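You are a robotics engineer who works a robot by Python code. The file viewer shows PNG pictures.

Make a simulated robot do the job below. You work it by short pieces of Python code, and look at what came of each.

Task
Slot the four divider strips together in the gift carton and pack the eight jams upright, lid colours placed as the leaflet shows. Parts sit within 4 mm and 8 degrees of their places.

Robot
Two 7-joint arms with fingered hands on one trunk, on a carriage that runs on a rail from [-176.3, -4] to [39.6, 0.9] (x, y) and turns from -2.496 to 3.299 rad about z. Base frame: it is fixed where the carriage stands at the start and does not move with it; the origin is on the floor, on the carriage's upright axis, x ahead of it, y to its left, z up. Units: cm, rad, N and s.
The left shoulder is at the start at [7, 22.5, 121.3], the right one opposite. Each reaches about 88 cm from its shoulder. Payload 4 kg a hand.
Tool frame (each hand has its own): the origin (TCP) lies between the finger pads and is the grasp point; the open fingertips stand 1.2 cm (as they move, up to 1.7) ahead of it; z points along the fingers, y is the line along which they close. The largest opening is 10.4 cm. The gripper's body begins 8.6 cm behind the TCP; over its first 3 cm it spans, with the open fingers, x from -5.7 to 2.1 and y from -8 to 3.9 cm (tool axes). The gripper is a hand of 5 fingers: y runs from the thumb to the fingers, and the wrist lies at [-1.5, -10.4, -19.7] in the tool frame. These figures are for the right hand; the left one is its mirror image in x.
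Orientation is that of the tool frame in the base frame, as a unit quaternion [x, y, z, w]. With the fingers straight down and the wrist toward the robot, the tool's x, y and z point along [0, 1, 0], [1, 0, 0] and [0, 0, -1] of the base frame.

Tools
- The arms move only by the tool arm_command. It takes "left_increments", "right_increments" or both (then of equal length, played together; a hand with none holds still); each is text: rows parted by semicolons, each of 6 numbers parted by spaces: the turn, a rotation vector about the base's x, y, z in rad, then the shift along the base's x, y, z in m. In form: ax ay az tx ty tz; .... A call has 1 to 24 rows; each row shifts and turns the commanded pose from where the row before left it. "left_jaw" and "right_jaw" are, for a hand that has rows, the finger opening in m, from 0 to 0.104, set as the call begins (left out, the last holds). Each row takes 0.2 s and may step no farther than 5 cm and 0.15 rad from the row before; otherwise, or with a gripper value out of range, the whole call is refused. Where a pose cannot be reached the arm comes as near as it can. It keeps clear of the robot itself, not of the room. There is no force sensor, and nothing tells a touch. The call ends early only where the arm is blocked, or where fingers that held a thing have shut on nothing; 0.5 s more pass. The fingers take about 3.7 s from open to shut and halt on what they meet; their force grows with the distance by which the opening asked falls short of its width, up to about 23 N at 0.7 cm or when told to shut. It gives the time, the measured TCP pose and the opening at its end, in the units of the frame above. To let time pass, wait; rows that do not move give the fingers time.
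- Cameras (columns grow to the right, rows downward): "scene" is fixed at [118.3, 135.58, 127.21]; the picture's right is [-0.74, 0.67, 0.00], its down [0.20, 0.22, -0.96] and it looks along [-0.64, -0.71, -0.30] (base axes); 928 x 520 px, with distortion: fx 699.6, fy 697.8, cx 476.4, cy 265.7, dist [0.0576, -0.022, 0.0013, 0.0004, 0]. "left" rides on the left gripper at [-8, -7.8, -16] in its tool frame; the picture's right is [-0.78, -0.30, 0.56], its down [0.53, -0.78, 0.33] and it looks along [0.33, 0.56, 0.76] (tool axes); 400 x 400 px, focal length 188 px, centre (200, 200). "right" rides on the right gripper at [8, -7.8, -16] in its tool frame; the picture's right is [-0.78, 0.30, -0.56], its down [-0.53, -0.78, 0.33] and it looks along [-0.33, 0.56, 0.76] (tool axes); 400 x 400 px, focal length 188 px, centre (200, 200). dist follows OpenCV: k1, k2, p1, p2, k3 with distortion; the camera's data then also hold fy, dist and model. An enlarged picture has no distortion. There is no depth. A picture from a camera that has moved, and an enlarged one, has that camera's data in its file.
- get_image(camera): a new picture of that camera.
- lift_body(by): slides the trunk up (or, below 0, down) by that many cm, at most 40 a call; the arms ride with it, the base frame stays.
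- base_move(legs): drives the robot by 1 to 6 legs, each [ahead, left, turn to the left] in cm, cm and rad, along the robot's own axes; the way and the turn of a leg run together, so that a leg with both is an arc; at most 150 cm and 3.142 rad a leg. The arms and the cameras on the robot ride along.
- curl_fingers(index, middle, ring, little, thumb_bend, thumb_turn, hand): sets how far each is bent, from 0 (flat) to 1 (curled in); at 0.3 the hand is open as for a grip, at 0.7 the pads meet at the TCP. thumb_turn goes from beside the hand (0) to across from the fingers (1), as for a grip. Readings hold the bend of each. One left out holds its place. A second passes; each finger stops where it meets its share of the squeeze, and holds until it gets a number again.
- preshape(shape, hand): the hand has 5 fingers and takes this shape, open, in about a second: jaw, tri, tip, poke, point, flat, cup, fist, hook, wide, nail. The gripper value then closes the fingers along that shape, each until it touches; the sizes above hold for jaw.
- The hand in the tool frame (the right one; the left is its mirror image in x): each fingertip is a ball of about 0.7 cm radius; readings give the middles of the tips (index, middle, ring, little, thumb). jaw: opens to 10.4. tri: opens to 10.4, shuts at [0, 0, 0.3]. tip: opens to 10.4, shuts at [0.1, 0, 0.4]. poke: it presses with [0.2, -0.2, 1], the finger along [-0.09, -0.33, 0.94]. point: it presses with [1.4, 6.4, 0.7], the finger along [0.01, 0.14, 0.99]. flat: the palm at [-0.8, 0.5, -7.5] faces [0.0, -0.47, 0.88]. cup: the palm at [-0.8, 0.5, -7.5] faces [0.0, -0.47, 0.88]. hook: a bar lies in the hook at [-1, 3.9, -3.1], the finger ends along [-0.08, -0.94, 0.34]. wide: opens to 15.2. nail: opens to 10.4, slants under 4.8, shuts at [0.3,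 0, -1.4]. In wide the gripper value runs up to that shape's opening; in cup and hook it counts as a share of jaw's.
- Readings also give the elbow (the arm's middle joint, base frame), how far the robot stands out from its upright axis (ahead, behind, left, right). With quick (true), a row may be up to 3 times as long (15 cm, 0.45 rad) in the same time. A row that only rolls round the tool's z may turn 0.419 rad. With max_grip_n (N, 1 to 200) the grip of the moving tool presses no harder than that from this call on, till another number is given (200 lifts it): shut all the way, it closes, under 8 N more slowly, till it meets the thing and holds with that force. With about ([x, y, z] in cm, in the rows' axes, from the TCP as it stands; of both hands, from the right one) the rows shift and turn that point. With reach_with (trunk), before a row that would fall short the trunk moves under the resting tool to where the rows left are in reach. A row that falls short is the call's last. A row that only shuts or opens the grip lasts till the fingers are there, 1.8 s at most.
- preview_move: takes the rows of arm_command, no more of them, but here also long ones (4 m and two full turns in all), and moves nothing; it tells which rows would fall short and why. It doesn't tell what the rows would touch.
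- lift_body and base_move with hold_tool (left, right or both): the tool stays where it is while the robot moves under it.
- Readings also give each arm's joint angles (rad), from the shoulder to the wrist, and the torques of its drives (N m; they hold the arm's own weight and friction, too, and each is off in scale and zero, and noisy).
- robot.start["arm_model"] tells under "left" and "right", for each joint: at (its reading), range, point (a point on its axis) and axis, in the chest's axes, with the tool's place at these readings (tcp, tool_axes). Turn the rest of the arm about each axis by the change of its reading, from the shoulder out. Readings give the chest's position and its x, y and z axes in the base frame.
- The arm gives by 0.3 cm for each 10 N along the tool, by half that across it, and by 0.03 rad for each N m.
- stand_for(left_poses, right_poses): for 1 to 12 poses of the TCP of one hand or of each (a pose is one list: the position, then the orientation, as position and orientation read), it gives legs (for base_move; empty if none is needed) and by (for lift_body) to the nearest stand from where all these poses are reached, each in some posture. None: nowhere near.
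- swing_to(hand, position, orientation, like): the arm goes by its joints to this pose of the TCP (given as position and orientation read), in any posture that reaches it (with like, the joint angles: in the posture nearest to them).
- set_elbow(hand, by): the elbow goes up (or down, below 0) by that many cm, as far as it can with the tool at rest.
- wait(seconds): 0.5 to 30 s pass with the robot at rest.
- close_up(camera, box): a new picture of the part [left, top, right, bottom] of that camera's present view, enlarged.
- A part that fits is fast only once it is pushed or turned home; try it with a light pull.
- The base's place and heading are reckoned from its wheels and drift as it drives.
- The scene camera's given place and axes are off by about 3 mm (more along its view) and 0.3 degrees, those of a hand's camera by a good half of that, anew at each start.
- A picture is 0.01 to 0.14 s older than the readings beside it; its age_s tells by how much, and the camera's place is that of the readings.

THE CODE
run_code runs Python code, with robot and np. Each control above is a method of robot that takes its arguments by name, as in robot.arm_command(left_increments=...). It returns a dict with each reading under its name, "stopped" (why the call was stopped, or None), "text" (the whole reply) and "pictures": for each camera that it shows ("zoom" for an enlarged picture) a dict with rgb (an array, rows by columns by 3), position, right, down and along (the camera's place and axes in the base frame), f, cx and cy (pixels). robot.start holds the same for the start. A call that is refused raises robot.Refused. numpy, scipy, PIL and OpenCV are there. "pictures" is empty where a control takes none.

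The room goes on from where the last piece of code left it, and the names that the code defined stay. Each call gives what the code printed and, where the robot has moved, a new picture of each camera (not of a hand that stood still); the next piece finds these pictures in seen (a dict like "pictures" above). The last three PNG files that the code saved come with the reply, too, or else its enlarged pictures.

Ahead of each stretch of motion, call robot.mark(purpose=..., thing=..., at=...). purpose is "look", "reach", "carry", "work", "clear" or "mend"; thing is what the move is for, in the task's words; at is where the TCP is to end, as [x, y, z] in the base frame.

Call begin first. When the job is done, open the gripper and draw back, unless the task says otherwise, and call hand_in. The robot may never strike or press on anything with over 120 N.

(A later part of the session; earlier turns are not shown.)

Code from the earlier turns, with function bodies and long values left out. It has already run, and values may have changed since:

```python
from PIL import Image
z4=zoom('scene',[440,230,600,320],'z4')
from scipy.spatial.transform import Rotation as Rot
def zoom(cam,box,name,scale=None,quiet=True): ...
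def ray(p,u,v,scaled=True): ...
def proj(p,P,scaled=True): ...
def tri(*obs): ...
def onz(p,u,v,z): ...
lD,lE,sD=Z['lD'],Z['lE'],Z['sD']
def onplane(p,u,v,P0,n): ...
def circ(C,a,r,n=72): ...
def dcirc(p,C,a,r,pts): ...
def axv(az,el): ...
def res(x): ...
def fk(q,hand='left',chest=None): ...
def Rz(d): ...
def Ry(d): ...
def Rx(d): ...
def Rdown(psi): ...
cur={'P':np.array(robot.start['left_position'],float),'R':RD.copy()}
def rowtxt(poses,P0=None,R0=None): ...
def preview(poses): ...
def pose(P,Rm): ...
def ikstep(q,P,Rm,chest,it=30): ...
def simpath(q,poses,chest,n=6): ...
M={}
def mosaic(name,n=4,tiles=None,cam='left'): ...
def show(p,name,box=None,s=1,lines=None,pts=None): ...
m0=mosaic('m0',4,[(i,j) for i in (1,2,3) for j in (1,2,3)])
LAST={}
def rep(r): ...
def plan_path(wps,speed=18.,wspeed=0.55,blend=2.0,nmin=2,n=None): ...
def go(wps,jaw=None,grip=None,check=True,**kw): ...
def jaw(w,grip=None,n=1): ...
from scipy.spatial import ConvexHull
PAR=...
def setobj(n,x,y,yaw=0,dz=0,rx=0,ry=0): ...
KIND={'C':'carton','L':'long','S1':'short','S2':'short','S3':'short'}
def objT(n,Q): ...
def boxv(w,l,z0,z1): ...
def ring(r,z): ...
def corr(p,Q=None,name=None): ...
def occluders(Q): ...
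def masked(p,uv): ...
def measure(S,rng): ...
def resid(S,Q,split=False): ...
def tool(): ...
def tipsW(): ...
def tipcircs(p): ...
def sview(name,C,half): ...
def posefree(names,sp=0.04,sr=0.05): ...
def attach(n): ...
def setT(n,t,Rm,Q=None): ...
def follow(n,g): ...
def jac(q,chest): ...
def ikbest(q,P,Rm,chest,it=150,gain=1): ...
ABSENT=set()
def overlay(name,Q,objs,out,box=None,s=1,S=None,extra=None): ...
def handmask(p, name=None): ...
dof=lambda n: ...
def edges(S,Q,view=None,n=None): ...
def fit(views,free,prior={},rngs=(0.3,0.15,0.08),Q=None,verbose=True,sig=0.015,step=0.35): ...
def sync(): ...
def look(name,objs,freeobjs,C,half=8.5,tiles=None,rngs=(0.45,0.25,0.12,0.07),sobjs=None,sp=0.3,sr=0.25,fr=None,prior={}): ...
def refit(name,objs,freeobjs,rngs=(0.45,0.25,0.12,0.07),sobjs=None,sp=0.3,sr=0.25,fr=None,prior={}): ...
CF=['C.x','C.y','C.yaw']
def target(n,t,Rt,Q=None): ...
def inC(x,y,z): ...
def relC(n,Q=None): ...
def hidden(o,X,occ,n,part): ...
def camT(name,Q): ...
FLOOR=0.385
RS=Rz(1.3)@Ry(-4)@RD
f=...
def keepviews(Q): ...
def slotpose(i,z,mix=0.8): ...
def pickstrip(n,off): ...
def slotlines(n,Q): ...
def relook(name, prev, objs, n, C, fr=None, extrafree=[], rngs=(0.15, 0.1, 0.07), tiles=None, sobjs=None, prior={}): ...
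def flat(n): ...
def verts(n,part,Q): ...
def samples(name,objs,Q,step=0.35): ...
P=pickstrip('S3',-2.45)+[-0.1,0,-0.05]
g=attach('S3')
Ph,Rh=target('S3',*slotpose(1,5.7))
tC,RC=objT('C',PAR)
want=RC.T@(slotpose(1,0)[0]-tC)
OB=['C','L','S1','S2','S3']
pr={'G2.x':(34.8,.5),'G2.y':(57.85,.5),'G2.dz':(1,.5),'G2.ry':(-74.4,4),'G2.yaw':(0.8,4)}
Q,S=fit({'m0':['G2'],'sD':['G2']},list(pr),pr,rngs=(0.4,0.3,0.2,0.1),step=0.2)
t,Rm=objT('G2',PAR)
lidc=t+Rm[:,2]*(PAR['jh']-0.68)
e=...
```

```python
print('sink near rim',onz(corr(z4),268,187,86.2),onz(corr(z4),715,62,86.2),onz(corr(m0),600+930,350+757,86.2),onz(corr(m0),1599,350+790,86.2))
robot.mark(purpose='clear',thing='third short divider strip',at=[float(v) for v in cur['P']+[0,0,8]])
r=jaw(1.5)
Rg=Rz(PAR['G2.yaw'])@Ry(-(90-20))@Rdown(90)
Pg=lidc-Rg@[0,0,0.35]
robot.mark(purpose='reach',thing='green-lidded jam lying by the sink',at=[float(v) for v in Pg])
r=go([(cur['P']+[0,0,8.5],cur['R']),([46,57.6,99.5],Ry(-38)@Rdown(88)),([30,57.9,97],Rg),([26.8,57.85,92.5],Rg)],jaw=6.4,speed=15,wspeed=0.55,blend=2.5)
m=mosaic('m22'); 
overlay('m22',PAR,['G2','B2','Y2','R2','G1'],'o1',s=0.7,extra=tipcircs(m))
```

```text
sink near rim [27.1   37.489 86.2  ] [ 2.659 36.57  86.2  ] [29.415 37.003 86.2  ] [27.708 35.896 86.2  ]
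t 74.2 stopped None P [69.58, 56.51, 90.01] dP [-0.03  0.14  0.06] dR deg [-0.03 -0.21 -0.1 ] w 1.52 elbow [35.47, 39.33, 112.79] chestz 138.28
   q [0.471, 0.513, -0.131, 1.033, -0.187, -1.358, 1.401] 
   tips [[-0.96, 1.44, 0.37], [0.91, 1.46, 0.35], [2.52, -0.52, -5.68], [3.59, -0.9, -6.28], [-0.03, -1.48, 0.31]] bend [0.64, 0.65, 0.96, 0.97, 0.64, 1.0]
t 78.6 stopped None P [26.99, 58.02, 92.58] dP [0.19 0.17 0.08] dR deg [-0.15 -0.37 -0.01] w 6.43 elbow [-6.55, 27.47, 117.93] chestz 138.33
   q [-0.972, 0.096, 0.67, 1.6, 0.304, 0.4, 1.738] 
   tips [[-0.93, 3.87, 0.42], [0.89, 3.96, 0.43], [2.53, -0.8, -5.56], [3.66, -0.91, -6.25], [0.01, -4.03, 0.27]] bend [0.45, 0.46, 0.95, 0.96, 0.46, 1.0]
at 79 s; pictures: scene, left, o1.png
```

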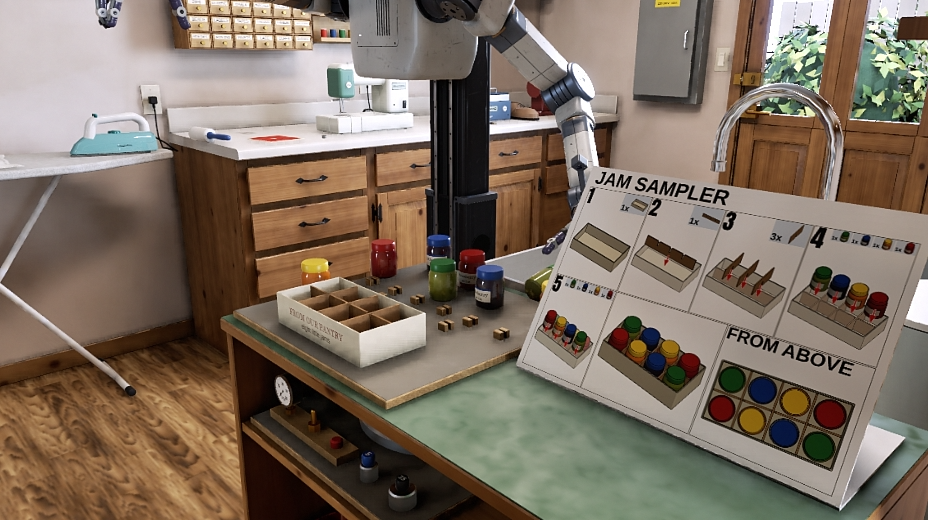

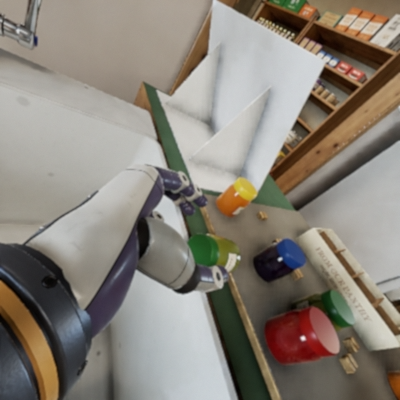

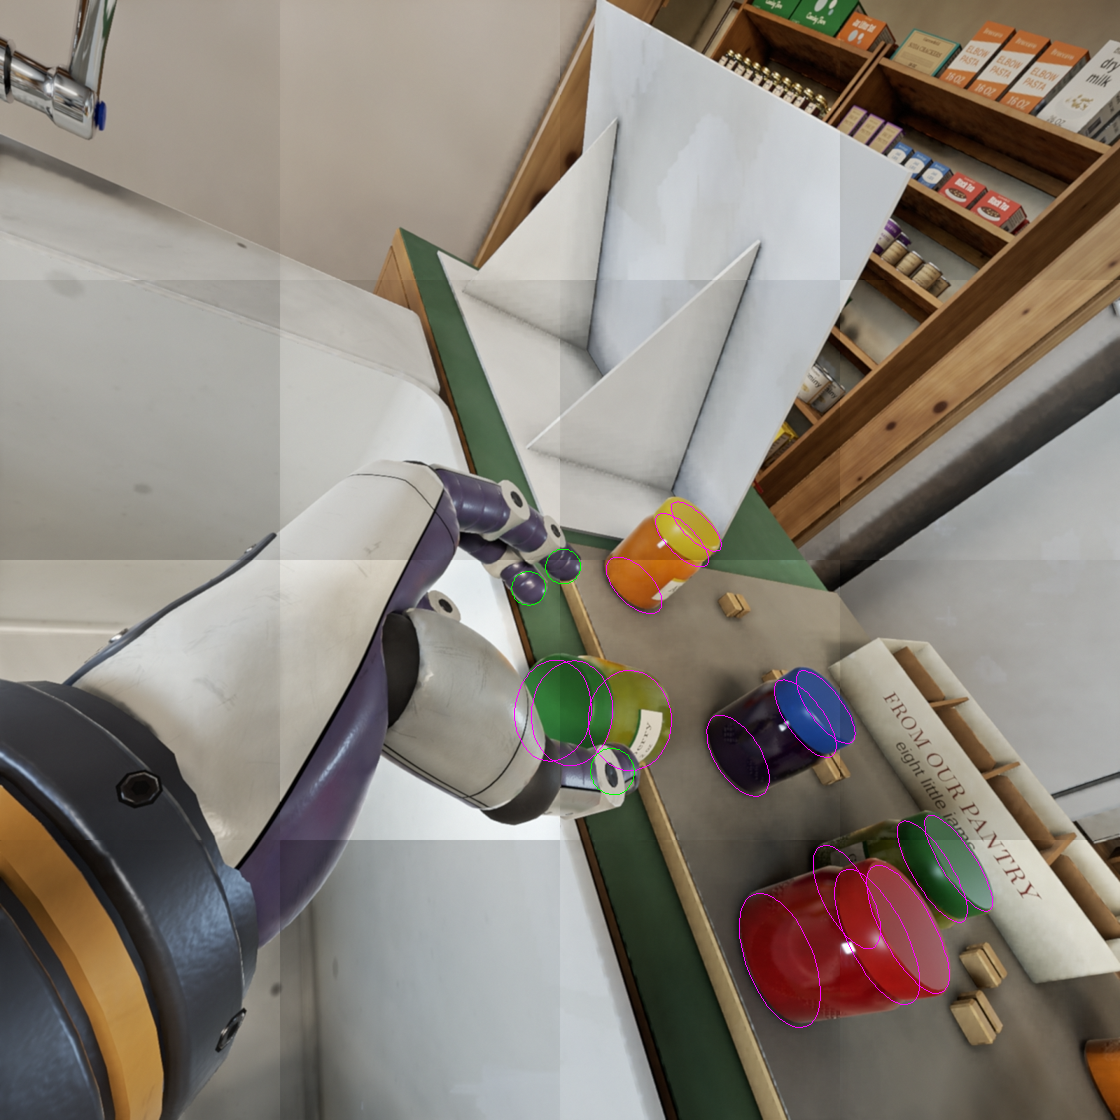

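```python
HP2=np.array([(0,715),(70,715),(290,560),(380,485),(470,485),(560,505),(605,555),(635,610),(585,660),(520,650),(540,700),(590,780),(690,790),(690,850),(600,895),(530,895),(420,820),(360,940),(290,1020),(270,1200),(0,1200)],np.float32)/1200
m['handpoly']=HP2
p=sview('s22',[67,51,89.5],7)
pf,pp=posefree(['m22'],0.3,0.25)
GF=CF+[n+'.'+k for n in('L','S1','S2','S3') for k in('x','y','yaw')]
for n,y in(('S1',-5.6),('S2',-0.1),('S3',5.4)): setT(n,inC(-0.07,y,FLOOR),RC@Rz(90))
fr=['Y2.x','Y2.y']+list(pr)+GF
Q,S=fit({'m22':['G2','B2','R2','G1','Y2','C'],'s22':OB,'m0':['G2'],'sD':['G2']},pf+fr,{**pp,**{k:(PAR[k],0.3 if k[-3:]!='yaw' and k[-2:]!='ry' else 2) for k in fr}},rngs=(0.3,0.15,0.08))
PAR.update(Q)
for n in OB[1:]:print(n,relC(n))
def trueTCP(name):
    P,Rm=tool(); c1,A1=camT(name,PAR); p0=corr(M[name],PAR); A0=np.array([p0['right'],p0['down'],p0['along']]).T; D=A1@A0.T
    return c1+D@(P-p0['position']),D@Rm
Pt,Rt=trueTCP('m22'); off=Pt-cur['P']; print('true-cmd',off)
overlay('s22',PAR,OB[1:],'o1',s=1.1)
t,Rm=objT('G2',PAR); lidc=t+Rm[:,2]*(PAR['jh']-0.7); Pg=lidc-Rg@[0,0,0.35]-0.7*off; print(Pg)
r=go([(Pg+[-1,0,0.8],Rg),(Pg,Rg)],speed=5)
m=mosaic('m23',tiles=[(i,j) for i in (1,2,3) for j in (1,2,3)]); m['handpoly']=HP2
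pf,pp=posefree(['m23'],0.3,0.25)
Q,S=fit({'m23':['G2','B2','R2','Y2']},pf,pp); keepviews(Q)
Pt,Rt=trueTCP('m23');print('lid in tool',Rt.T@(lidc-Pt))
overlay('m23',PAR,['G2'],'o2',[600,650,1150,1200],1.6,S,extra=tipcircs(m))
```

```text
m22#0 -0.033(0.01); m22#1 0.108(0.02); m22#2 -0.023(0.02); m22#3 -0.073(0.03); m22#4 -0.054(0.02); m22#5 0.038(0.03); Y2.x 40.679(0.03); Y2.y 68.061(0.02); G2.x 34.742(0.01); G2.y 57.957(0.02); G2.dz 0.973(0.02); G2.ry -74.296(0.19); G2.yaw 1.042(0.20); C.x 67.099(0.01); C.y 50.876(0.01); C.yaw 1.298(0.05); L.x 66.984(0.01); L.y 50.760(0.05); L.yaw 1.017(0.07); S1.x 67.099(0.03); S1.y 45.242(0.02); S1.yaw 91.256(0.35); S2.x 66.956(0.03); S2.y 50.708(0.02); S2.yaw 90.953(0.32); S3.x 66.947(0.03); S3.y 56.232(0.02); S3.yaw 91.562(0.36)
m22/G2.0 n25 0.025 | m22/G2.1 n11 0.035 | m22/B2.0 n51 0.017 | m22/B2.1 n21 0.059 | m22/R2.0 n46 0.016 | m22/R2.1 n20 0.009 | m22/G1.0 n53 0.018 | m22/G1.1 n8 0.037 | m22/Y2.0 n47 0.020 | m22/Y2.1 n22 0.047 | m22/C.0 n105 0.016 | m22/C.1 n58 0.025 | s22/C.0 n117 0.006 | s22/C.1 n93 0.009 | s22/L.0 n101 0.004 | s22/S1.0 n60 0.008 | s22/S2.0 n61 0.008 | s22/S3.0 n61 0.040 | m0/G2.0 n56 0.021 | m0/G2.1 n19 0.019 | sD/G2.0 n10 0.026 | sD/G2.1 n11 0.025
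L (array([-0.117, -0.113,  0.375]), array([ 0.  ,  0.  , -0.28]))
S1 (array([-0.127, -5.632,  0.385]), array([ 0.  ,  0.  , 89.96]))
S2 (array([-0.146, -0.164,  0.385]), array([ 0.  ,  0.  , 89.66]))
S3 (array([-0.03 ,  5.358,  0.385]), array([ 0.  ,  0.  , 90.26]))
true-cmd [ 0.15   0.067 -0.015]
[28.748 57.803 88.895]
t 80.4 stopped None P [28.92, 57.89, 88.93] dP [0.17 0.09 0.04] dR deg [ 0.01 -0.21 -0.04] w 6.43 elbow [-4.35, 27.91, 115.18] chestz 138.33
   q [-0.873, 0.112, 0.639, 1.487, 0.29, 0.428, 1.702] 
   tips [[-0.93, 3.87, 0.42], [0.89, 3.96, 0.43], [2.53, -0.8, -5.56], [3.66, -0.91, -6.25], [0.01, -4.03, 0.27]] bend [0.45, 0.46, 0.95, 0.96, 0.46, 1.0]
m23#0 -0.206(0.03); m23#1 0.079(0.02); m23#2 -0.042(0.02); m23#3 -0.017(0.05); m23#4 -0.045(0.06); m23#5 0.099(0.04)
m23/G2.0 n43 0.022 | m23/G2.1 n22 0.025 | m23/B2.0 n51 0.010 | m23/B2.1 n21 0.069 | m23/R2.0 n50 0.014 | m23/R2.1 n21 0.005 | m23/Y2.0 n56 0.014 | m23/Y2.1 n19 0.071
lid in tool [-0.141 -0.015  0.434]
at 80 s; pictures: scene, left, o1.png, o2.png
```

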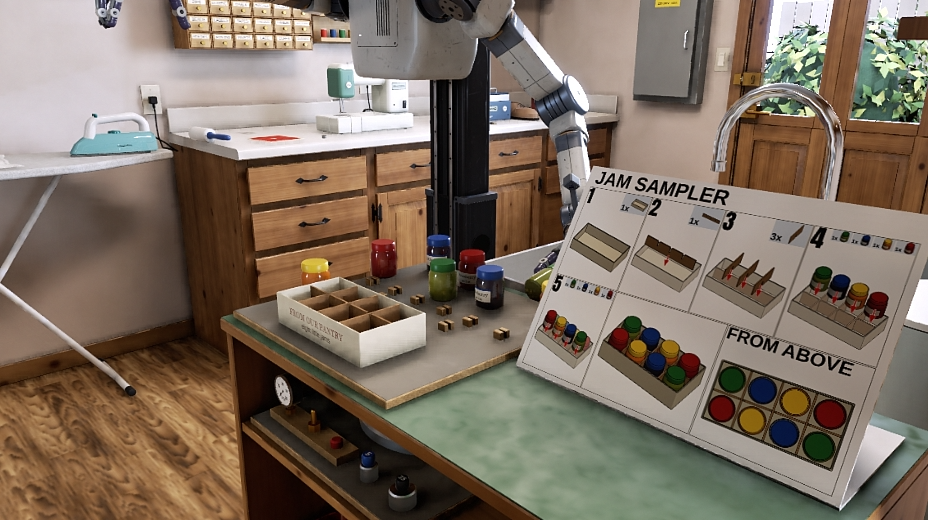

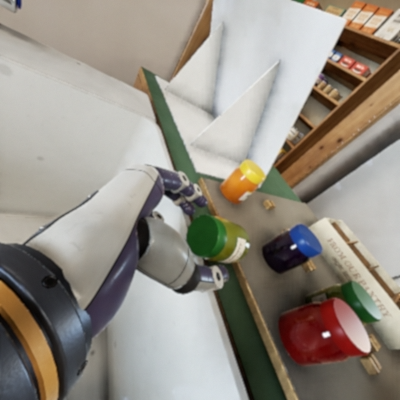

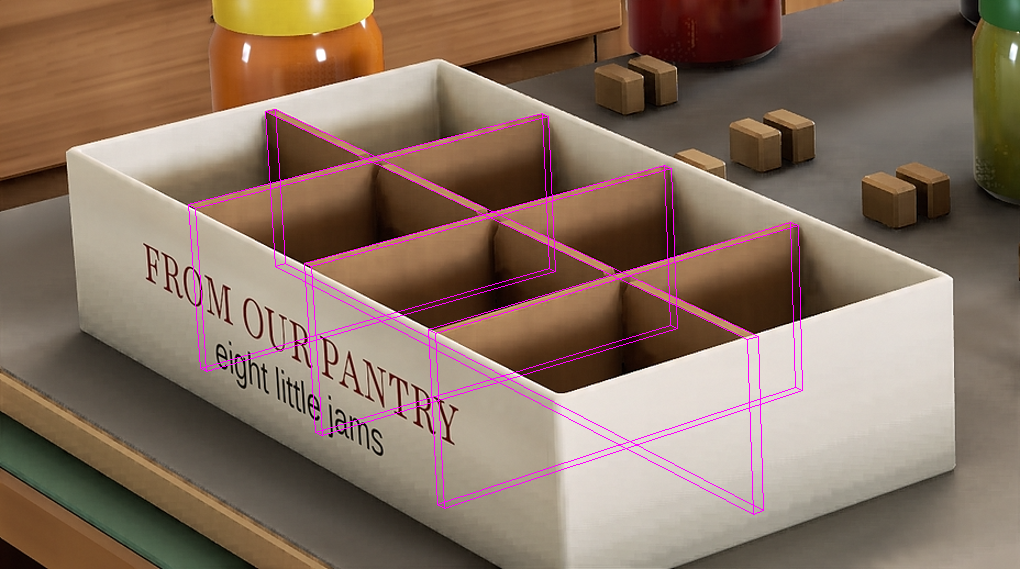

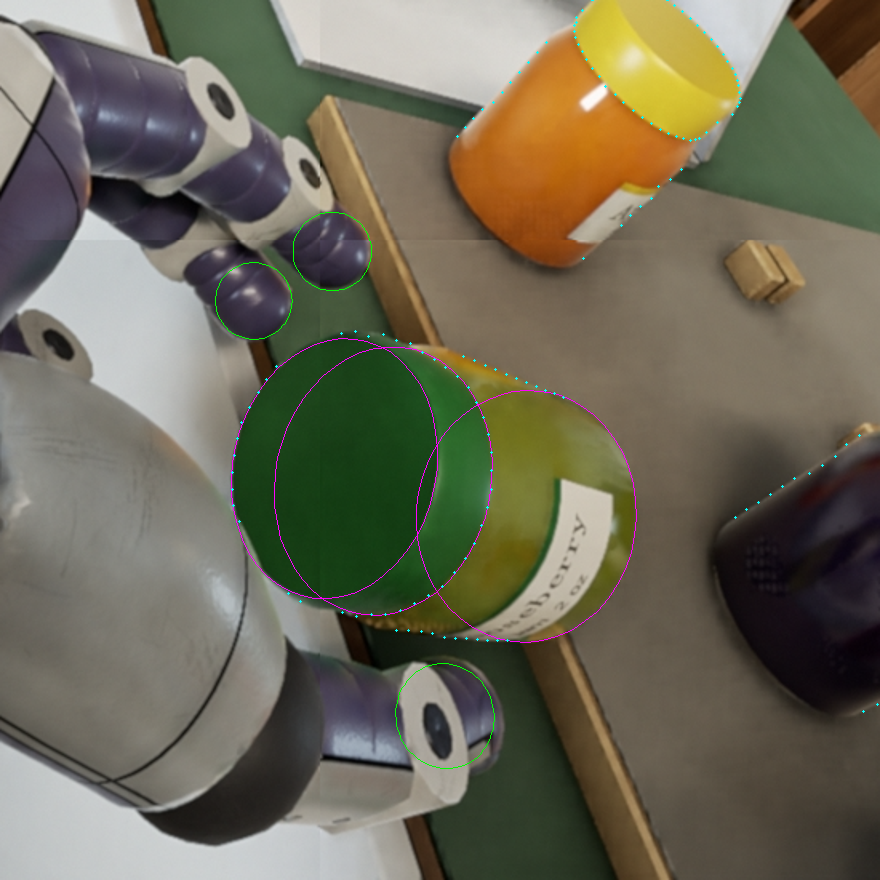

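```python
r=jaw(0,grip=20)
assert 3.6<LAST['left_gripper_width']<4.7
robot.mark(purpose='carry',thing='green-lidded jam',at=[float(v) for v in inC(2.7,8.2,6.5)])
g=attach('G2')
r=go([(cur['P']+[0,0,3],Rg)],speed=4)
follow('G2',g)
HPJ=np.array([(0,715),(70,715),(290,560),(380,485),(470,485),(560,505),(605,555),(640,620),(625,655),(570,690),(560,720),(600,765),(680,770),(680,835),(600,885),(530,885),(420,820),(360,940),(290,1020),(270,1200),(0,1200)],np.float32)/1200
m=mosaic('m24',tiles=[(i,j) for i in (1,2,3) for j in (1,2,3)]); m['handpoly']=HPJ
pf,pp=posefree(['m24'],0.3,0.25); f=['G2.x','G2.y','G2.dz','G2.ry','G2.yaw']
Q,S=fit({'m24':['G2','B2','R2','Y2']},pf+f,{**pp,**{k:(PAR[k],0.3 if i<3 else 4) for i,k in enumerate(f)}}); PAR.update(Q)
Pt,Rt=trueTCP('m24');t,Rm=objT('G2',PAR);print('lid in tool',Rt.T@(t+Rm[:,2]*5.78-Pt),Rt.T@Rm[:,2])
overlay('m24',PAR,['G2'],'o2',[600,650,1150,1200],1.6,S,extra=tipcircs(m))
```

```text
t 82.4 stopped None P [28.89, 57.91, 88.93] dP [0.14 0.11 0.04] dR deg [-0.24 -0.21 -0.08] w 3.38 elbow [-4.49, 28.28, 115.42] chestz 138.33
   q [-0.873, 0.112, 0.639, 1.487, 0.29, 0.428, 1.702] 
   tips [[-0.91, 2.29, 0.37], [0.94, 2.3, 0.39], [2.54, -0.75, -5.98], [3.58, -0.83, -6.64], [-0.01, -2.92, 0.32]] bend [0.58, 0.58, 0.98, 0.99, 0.55, 1.0]
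Traceback (most recent call last):
  File "code44", line 3, in <module>
    assert 3.6<LAST['left_gripper_width']<4.7
           ^^^^^^^^^^^^^^^^^^^^^^^^^^^^^^^^^^
AssertionError
at 82 s; pictures: scene, left
```

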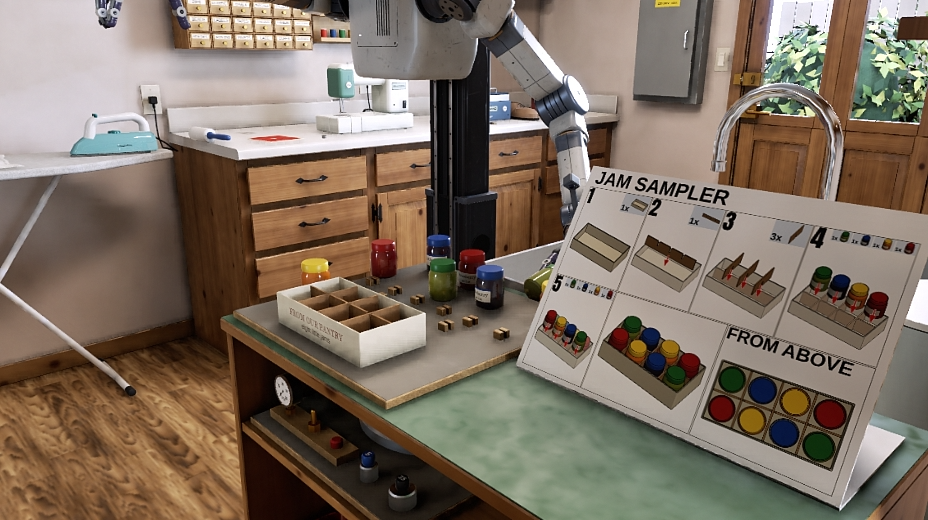

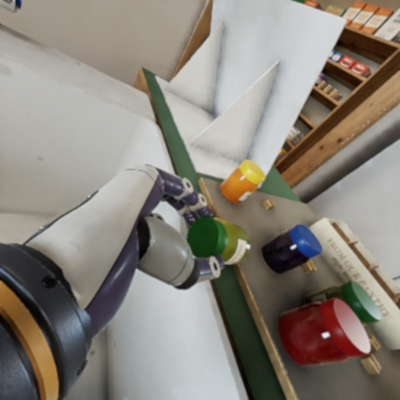

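```python
HPJ=np.array([(0,715),(70,715),(290,560),(380,485),(470,485),(560,505),(605,555),(640,620),(625,655),(570,690),(560,720),(600,765),(680,770),(680,835),(600,885),(530,885),(420,820),(360,940),(290,1020),(270,1200),(0,1200)],np.float32)/1200
def g2look(name):
    m=mosaic(name,tiles=[(i,j) for i in (1,2,3) for j in (1,2,3)]); m['handpoly']=HPJ
    pf,pp=posefree([name],0.3,0.25); f=['G2.x','G2.y','G2.dz','G2.ry','G2.yaw']
    Q,S=fit({name:['G2','B2','R2','Y2']},pf+f,{**pp,**{k:(PAR[k],0.3 if i<3 else 4) for i,k in enumerate(f)}},rngs=(0.4,0.25,0.15,0.08)); PAR.update(Q)
    Pt,Rt=trueTCP(name);t,Rm=objT('G2',PAR);print('lid in tool',Rt.T@(t+Rm[:,2]*5.78-Pt),Rt.T@Rm[:,2])
    overlay(name,PAR,['G2'],'o2',[600,650,1150,1200],1.5,S,extra=tipcircs(m))
g2look('m24')
```

```text
m24#0 -0.141(0.05); m24#1 0.137(0.07); m24#2 -0.016(0.02); m24#3 0.060(0.11); m24#4 -0.036(0.09); m24#5 0.040(0.09); G2.x 34.802(0.22); G2.y 57.797(0.07); G2.dz 0.910(0.09); G2.ry -74.122(1.18); G2.yaw 1.518(1.16)
m24/G2.0 n19 0.018 | m24/G2.1 n13 0.019 | m24/B2.0 n51 0.012 | m24/B2.1 n21 0.076 | m24/R2.0 n49 0.014 | m24/R2.1 n21 0.004 | m24/Y2.0 n56 0.014 | m24/Y2.1 n19 0.069
lid in tool [-0.098 -0.212  0.457] [ 0.069 -0.01  -0.998]
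at 82 s; pictures: o2.png
```

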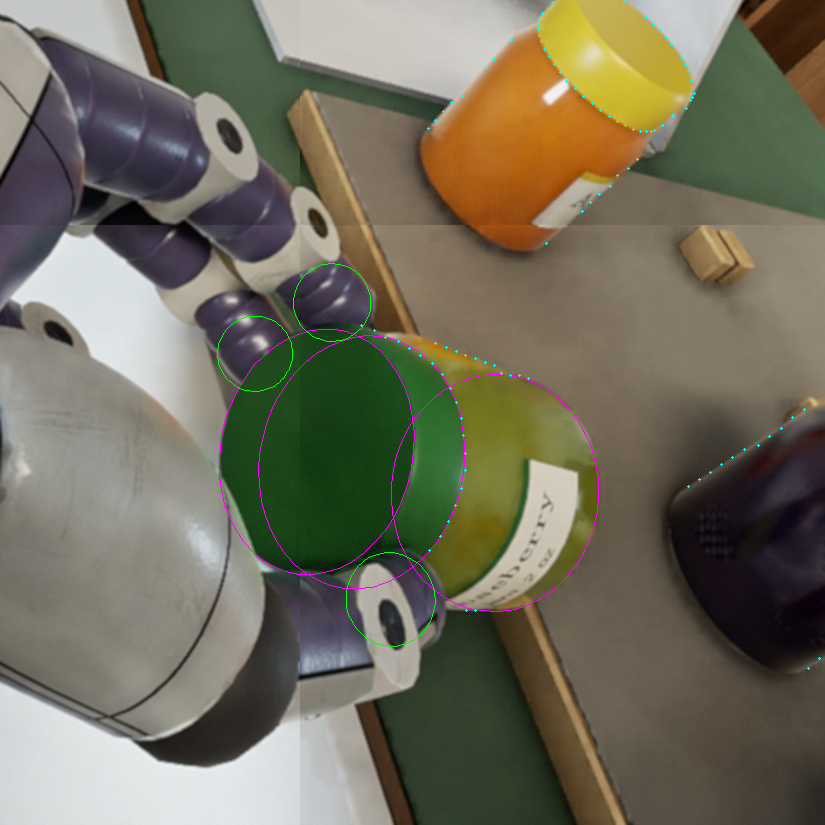

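```python
robot.mark(purpose='carry',thing='green-lidded jam',at=[float(v) for v in inC(2.7,8.2,6.5)])
g=attach('G2')
r=go([(cur['P']+[0.1,0,2.5],Ry(6)@Rg)],speed=3,wspeed=0.15)
follow('G2',g); g2look('m25')
```

```text
t 84.1 stopped None P [28.84, 57.78, 91.31] dP [-0.01 -0.02 -0.08] dR deg [-0.2  -0.27 -0.  ] w 3.32 elbow [-6.0, 27.36, 117.13] chestz 138.33
   q [-0.944, 0.094, 0.677, 1.656, 0.29, 0.241, 1.669] 
   tips [[-0.91, 2.29, 0.37], [1.0, 2.33, 0.44], [2.54, -0.39, -6.63], [3.7, -0.6, -6.98], [-0.03, -2.72, 0.33]] bend [0.58, 0.58, 1.0, 1.0, 0.55, 1.0]
m25#0 -0.135(0.05); m25#1 0.108(0.07); m25#2 0.019(0.02); m25#3 0.090(0.11); m25#4 0.046(0.09); m25#5 0.002(0.09); G2.x 34.544(0.21); G2.y 57.705(0.17); G2.dz 2.404(0.17); G2.ry -67.133(1.35); G2.yaw -0.273(1.73)
m25/G2.0 n19 0.012 | m25/G2.1 n11 0.007 | m25/B2.0 n51 0.016 | m25/B2.1 n20 0.063 | m25/R2.0 n56 0.016 | m25/R2.1 n20 0.005 | m25/Y2.0 n56 0.014 | m25/Y2.1 n20 0.056
lid in tool [ 0.085 -0.089  0.549] [ 0.049  0.013 -0.999]
at 84 s; pictures: scene, left, o2.png
```

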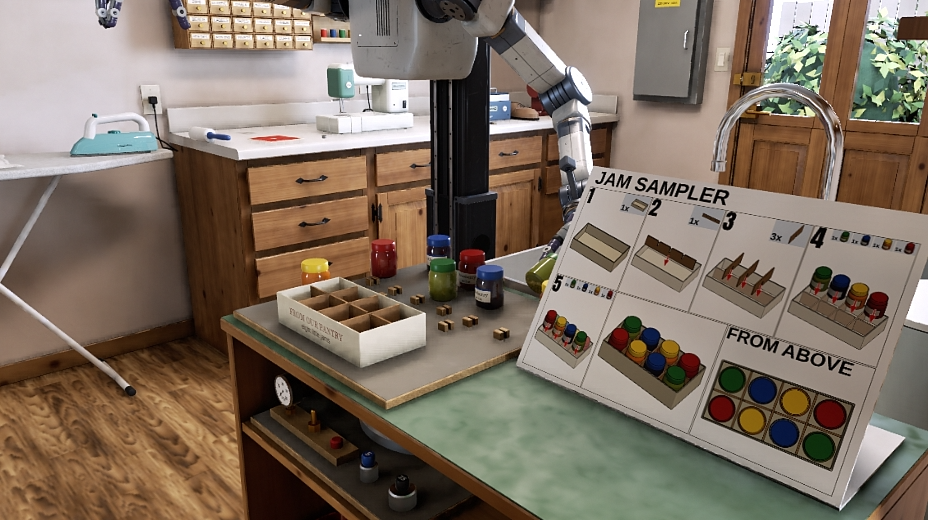

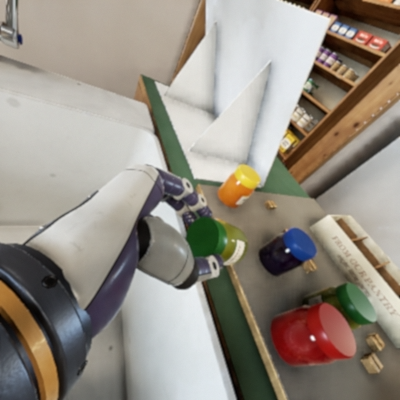

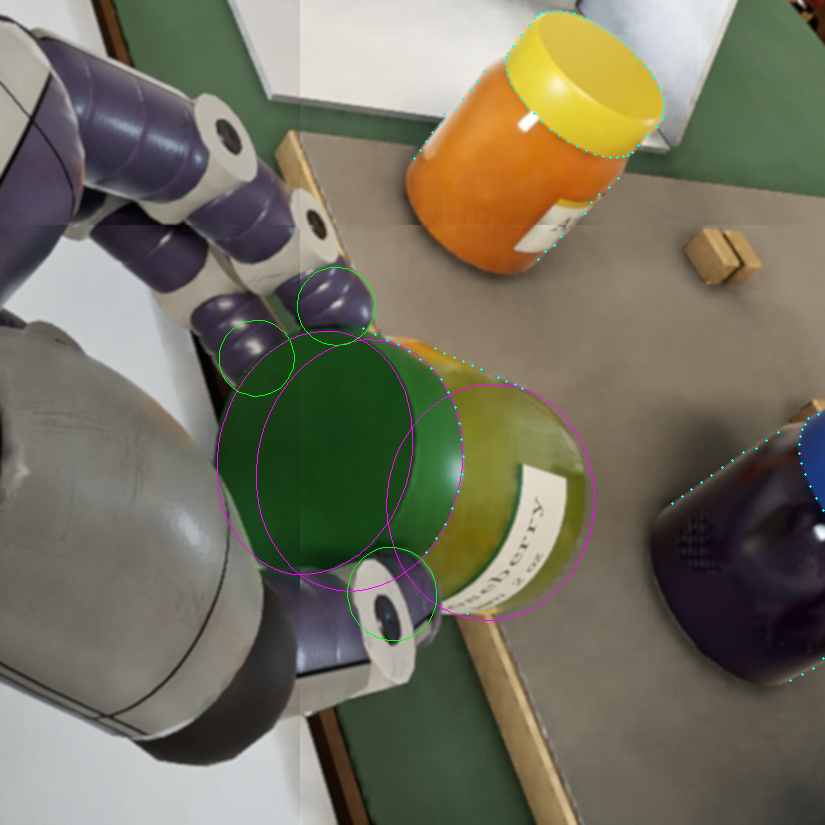

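```python
def cell(row,i,z):
    # row +1 far, -1 near; i 0..3 from -y to +y
    tC,RC=objT('C',PAR); y0=(i-1.5)*5.5; x0=row*2.75
    tl,el=relC('L'); xl=tl[0]-np.radians(el[2])*(y0-tl[1])
    x=(xl+row*0.15+row*(PAR['cw']/2-PAR['ct']))/2
    e=[-(PAR['cl']/2-PAR['ct'])-0.15]
    for n in('S1','S2','S3'):
        t,a=relC(n); e.append(t[1]+np.radians(a[2]-90)*(x0-t[0]))
    e.append(-e[0])
    return inC(x,(e[i]+e[i+1])/2,z)
def jtarget(n,t,psi=None):
    t0,R0_=objT(n,PAR); a=R0_[:,2]; ax=np.cross(a,[0,0,1]); D=Rot.from_rotvec(ax/(np.linalg.norm(ax)+1e-12)*np.arccos(np.clip(a[2],-1,1))).as_matrix()
    if psi is not None:
        y=(D@cur['R'])[:,1]; D=Rz(psi-np.degrees(np.arctan2(y[1],y[0])))@D
    return np.array(t)+D@(cur['P']-t0),D@cur['R']
def jnorm(n):
    t,Rm=objT(n,PAR); a=Rm[:,2]; PAR[n+'.yaw']=0.;PAR[n+'.rx']=-np.degrees(np.arcsin(a[1]));PAR[n+'.ry']=np.degrees(np.arctan2(a[0],a[2]))
def jerr(n,row,i,Q=None):
    Q=PAR if Q is None else Q
    t,Rm=objT(n,Q); d=t-cell(row,i,0); print('  >>',n,'off cell',np.round(d,3),'tilt',np.round(np.degrees(Rm[:2,2]),2)); return d,np.degrees(Rm[:2,2])
PLACED=[]
def jlook(name,n,prev=None,fr=[],rngs=(0.45,0.25,0.12,0.07),verbose=False):
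    m=mosaic('m'+name,tiles=[(i,j) for i in (1,2,3) for j in (1,2,3)]); m['handpoly']=HPJ
    p=sview('s'+name,[67,51,92],8.5); handmask(p)
    pf,pp=posefree(['m'+name],0.3,0.25); f=dof(n)[:5]
    if prev is not None:
        for i in range(6): PAR['m%s#%d'%(name,i)]=PAR['m%s#%d'%(prev,i)]
    keepviews(fit({'m'+name:['C']+PLACED},pf,pp,rngs=(0.4,0.2),verbose=False)[0])
    pr={k:(PAR[k],0.4 if i<3 else (3 if prev is None else 1)) for i,k in enumerate(f)}
    pr.update({k:(PAR[k],0.5 if 'yaw' in k else 0.1) for k in fr})
    ob=OB+PLACED+[n]
    Q,S=fit({'m'+name:ob,'s'+name:ob},f+pf+fr,{**pp,**pr},rngs=rngs,verbose=verbose)
    print(' | '.join('%s/%s.%d n%d %.3f'%(s['view'],s['n'],s['part'],len(r),np.percentile(np.abs(r),75)) for s,r in zip(S,resid(S,Q,True)) if s['n'] in(n,'C') or np.percentile(np.abs(r),75)>0.035 and s['part']==0))
    return Q,S
def duo(name,Q,S,objs,out='o1'):
    overlay('s'+name,Q,objs,'/tmp/a',[130,0,860,518],1,S);overlay('m'+name,Q,objs,'/tmp/b',[620,650,1320,1350],0.74,S)
    a,b=Image.open('/tmp/a.png'),Image.open('/tmp/b.png'); c=Image.new('RGB',(a.width+b.width,max(a.height,b.height)));c.paste(a,(0,0));c.paste(b,(a.width,0));c.save(out+'.png')
g=attach('G2')
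Ph,Rh=jtarget('G2',cell(1,3,5.7),50);print(Ph)
Rp=lambda p_:Rz(1)@Ry(-(90-p_))@Rdown(90)
r=go([([31,57.8,96.5],Rp(45)),([36,57.8,101],Rp(70)),([47,58,101],Rp(91)),(Ph+[0,0,2.3],Rh),(Ph,Rh)],speed=12,wspeed=0.55,blend=2)
follow('G2',g);jnorm('G2')
Q,S=jlook('26','G2',verbose=True);jerr('G2',1,3,Q);duo('26',Q,S,['G2'])
```

```text
[69.953 58.998 98.249]
t 90.1 stopped None P [70.04, 59.25, 98.32] dP [0.09 0.25 0.07] dR deg [-0.26 -0.06 -0.04] w 3.3 elbow [30.9, 47.68, 117.44] chestz 138.29
   q [0.389, 0.829, -0.202, 1.295, 0.318, -1.213, 0.869] 
   tips [[-0.91, 2.29, 0.37], [1.0, 2.33, 0.44], [2.54, -0.39, -6.63], [3.7, -0.6, -6.98], [-0.03, -2.72, 0.33]] bend [0.58, 0.58, 1.0, 1.0, 0.55, 1.0]
G2.x 69.808(0.02); G2.y 59.148(0.04); G2.dz 5.830(0.02); G2.rx 0.914(0.39); G2.ry -1.755(0.26); m26#0 -0.014(0.04); m26#1 0.264(0.04); m26#2 -0.036(0.03); m26#3 0.264(0.09); m26#4 0.015(0.08); m26#5 -0.006(0.07)
m26/C.0 n86 0.009 | m26/L.0 n77 0.017 | m26/S1.0 n78 0.022 | m26/S2.0 n61 0.021 | m26/S3.0 n67 0.062 | m26/G2.0 n20 0.007 | m26/G2.1 n13 0.009 | s26/C.0 n83 0.008 | s26/C.1 n93 0.008 | s26/L.0 n69 0.000 | s26/S1.0 n43 0.008 | s26/S2.0 n25 0.016 | s26/S3.0 n34 0.052 | s26/G2.0 n13 0.020 | s26/G2.1 n21 0.012
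m26/C.0 n86 0.009 | m26/S3.0 n67 0.062 | m26/G2.0 n20 0.007 | m26/G2.1 n13 0.009 | s26/C.0 n83 0.008 | s26/C.1 n93 0.008 | s26/S3.0 n34 0.052 | s26/G2.0 n13 0.020 | s26/G2.1 n21 0.012
  >> G2 off cell [0.184 0.023 5.83 ] tilt [-1.75 -0.91]
at 90 s; pictures: scene, left, a.png, b.png, o1.png
```

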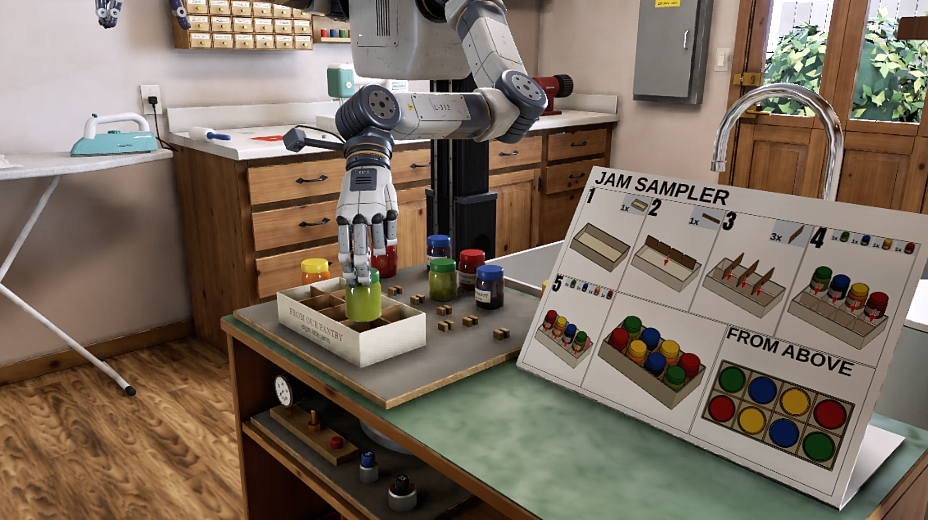

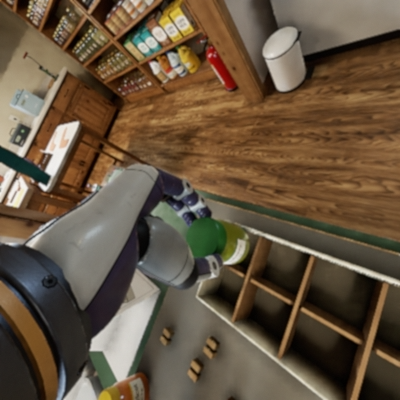

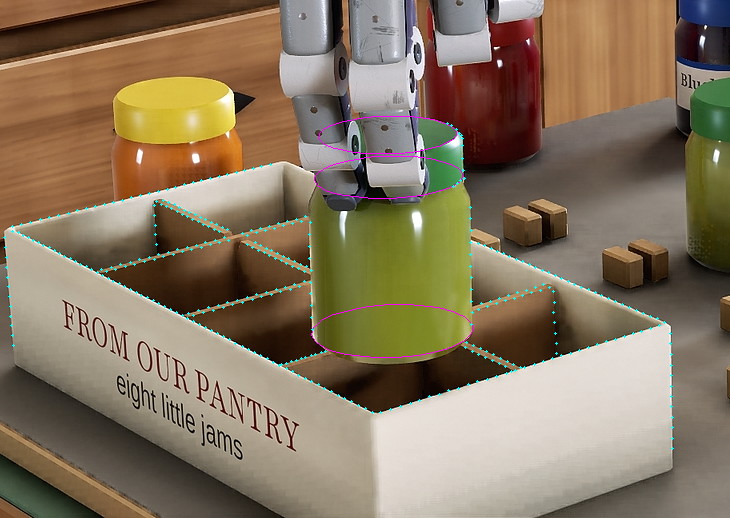

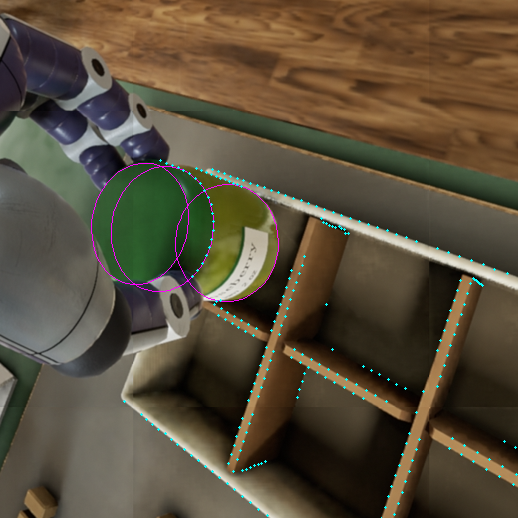

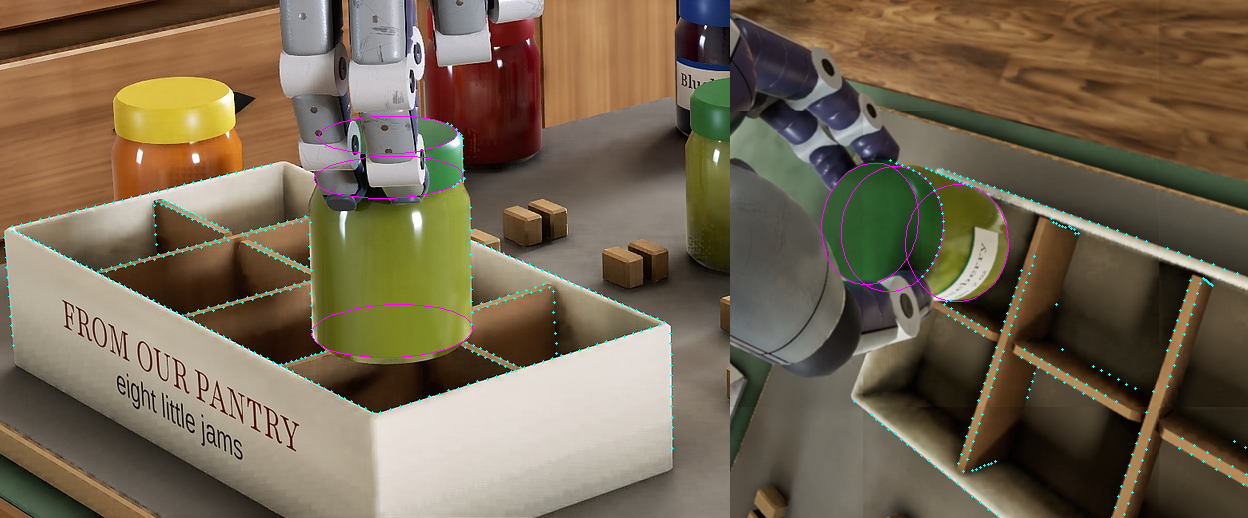

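```python
import inspect
_samples0=samples
def samples(name,objs,Q,step=0.35):
    out=_samples0(name,objs,Q,step)
    for n in objs:
        if KIND[n]=='jar' and Q[n+'.dz']>3:
            p=corr(M[name],Q,name); occ=[o for o in occluders(Q) if o[0] not in ABSENT]
            V=verts(n,1,Q); uv=proj(p,V,False); h=ConvexHull(uv).vertices
            E=np.array([(i,j) for i,j in zip(h,np.roll(h,-1)) if i<96 and j<96])
            if not len(E): continue
            I,J=E.T; T=np.full(len(I),.5); X=(V[I]+V[J])/2; x=proj(p,X,False)
            ok=~hidden(p['position'],X,occ,n,1)&~masked(p,x); tg=uv[J]-uv[I]; tg/=np.linalg.norm(tg,axis=1)[:,None]+1e-9
            if ok.any(): out.append(dict(view=name,n=n,part=1,I=I[ok],J=J[ok],T=T[ok],x=x[ok],tg=tg[ok],k=((X-p['position'])@p['along']/p['f'])[ok]))
    return out
import os
def duo(name,Q,S,objs,out='o1'):
    ims=[]; _s=Image.Image.save
    try:
        Image.Image.save=lambda self,*a,**k: ims.append(self)
        overlay('s'+name,Q,objs,'a',[130,0,860,518],1,S);overlay('m'+name,Q,objs,'b',[620,650,1320,1350],0.74,S)
    finally: Image.Image.save=_s
    a,b=ims; c=Image.new('RGB',(a.width+b.width,max(a.height,b.height)));c.paste(a,(0,0));c.paste(b,(a.width,0));c.save(out+'.png')
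PAR.update(Q)
pf,pp=posefree(['m26'],0.3,0.25)
Q,S=fit({'m26':OB+['G2'],'s26':OB+['G2']},dof('G2')[:5]+pf+GF,{**pp,**{k:(PAR[k],0.5 if 'yaw' in k else 0.1) for k in GF}},rngs=(0.15,0.1,0.07))
PAR.update(Q); jerr('G2',1,3)
for n in OB[1:]:print(n,relC(n))
def insert(n,row,i,k):
    g=attach(n)
    r=go([jtarget(n,cell(row,i,5.2)),jtarget(n,cell(row,i,4.1))],speed=3,wspeed=0.2,blend=0.1)
    follow(n,g);jnorm(n)
    Q,S=jlook(str(k+1),n,prev=str(k),fr=GF,rngs=(0.25,0.12,0.07)); d,e=jerr(n,row,i,Q); duo(str(k+1),Q,S,[n])
    assert abs(d[2]-4.1)<0.25 and np.abs(d[:2]).max()<0.27 and np.abs(e).max()<1.8
    PAR.update(Q); g=attach(n)
    r=go([jtarget(n,cell(row,i,3.4)),jtarget(n,cell(row,i,FLOOR))],speed=5,wspeed=0.2,blend=0.3)
    follow(n,g);jnorm(n)
    Q,S=jlook(str(k+2),n,prev=str(k+1),fr=GF,rngs=(0.25,0.12,0.07)); d,e=jerr(n,row,i,Q); duo(str(k+2),Q,S,[n])
    assert abs(d[2]-FLOOR)<0.3
    PAR.update(Q)
insert('G2',1,3,26)
```

```text
G2.x 69.812(0.01); G2.y 59.143(0.02); G2.dz 5.821(0.01); G2.rx 0.825(0.24); G2.ry -1.853(0.22); m26#0 -0.017(0.04); m26#1 0.234(0.04); m26#2 -0.012(0.03); m26#3 0.157(0.10); m26#4 0.018(0.09); m26#5 -0.022(0.07); C.x 67.090(0.01); C.y 50.869(0.01); C.yaw 1.304(0.05); L.x 66.987(0.01); L.y 50.745(0.04); L.yaw 0.974(0.06); S1.x 67.110(0.02); S1.y 45.249(0.01); S1.yaw 91.482(0.10); S2.x 66.960(0.02); S2.y 50.700(0.01); S2.yaw 91.014(0.11); S3.x 66.912(0.01); S3.y 56.266(0.01); S3.yaw 92.602(0.11)
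m26/C.0 n86 0.007 | m26/L.0 n78 0.007 | m26/S1.0 n77 0.010 | m26/S2.0 n61 0.012 | m26/S3.0 n87 0.017 | m26/G2.0 n20 0.009 | m26/G2.1 n14 0.013 | m26/G2.1 n21 0.024 | s26/C.0 n83 0.008 | s26/C.1 n93 0.001 | s26/L.0 n69 0.008 | s26/S1.0 n41 0.009 | s26/S2.0 n25 0.015 | s26/S3.0 n32 0.009 | s26/G2.0 n13 0.024 | s26/G2.1 n21 0.014 | s26/G2.1 n25 0.008
  >> G2 off cell [ 0.189 -0.022  5.821] tilt [-1.85 -0.83]
L (array([-0.106, -0.121,  0.375]), array([ 0.  ,  0.  , -0.33]))
S1 (array([-0.108, -5.619,  0.385]), array([ 0.  ,  0.  , 90.18]))
S2 (array([-0.134, -0.166,  0.385]), array([ 0.  ,  0.  , 89.71]))
S3 (array([-0.056,  5.4  ,  0.385]), array([ 0. ,  0. , 91.3]))
t 91.5 stopped None P [70.12, 59.17, 96.66] dP [0.16 0.06 0.14] dR deg [-0.26 -0.15 -0.09] w 3.28 elbow [31.72, 46.82, 116.92] chestz 138.29
   q [0.417, 0.803, -0.22, 1.225, 0.318, -1.196, 0.843] 
   tips [[-0.91, 2.29, 0.37], [1.0, 2.33, 0.44], [2.54, -0.39, -6.63], [3.7, -0.6, -6.98], [0.13, -2.77, 0.26]] bend [0.59, 0.58, 1.0, 1.0, 0.55, 1.0]
m27/C.0 n82 0.001 | m27/G2.0 n19 0.007 | m27/G2.1 n12 0.025 | m27/G2.1 n16 0.010 | s27/C.0 n83 0.008 | s27/C.1 n93 0.001 | s27/G2.0 n14 0.009 | s27/G2.1 n21 0.009 | s27/G2.1 n1 0.046
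  >> G2 off cell [ 0.152 -0.085  4.133] tilt [-0.25 -0.  ]
t 93.0 stopped None P [69.89, 59.27, 92.86] dP [0.05 0.08 0.09] dR deg [-0.28  0.22  0.03] w 3.33 elbow [32.14, 45.86, 116.45] chestz 138.3
   q [0.414, 0.763, -0.237, 1.133, 0.286, -1.112, 0.845] 
   tips [[-0.91, 2.29, 0.37], [1.0, 2.33, 0.44], [2.54, -0.39, -6.63], [3.7, -0.6, -6.98], [0.13, -2.77, 0.26]] bend [0.59, 0.58, 1.0, 1.0, 0.55, 1.0]
m28/C.0 n76 0.006 | m28/G2.0 n19 0.015 | m28/G2.1 n11 0.001 | s28/C.0 n75 0.008 | s28/C.1 n82 0.007 | s28/G2.0 n14 0.013 | s28/G2.1 n1 0.007
  >> G2 off cell [-0.175  0.03   0.406] tilt [ 0.21 -0.02]
at 93 s; pictures: scene, left, o1.png
```

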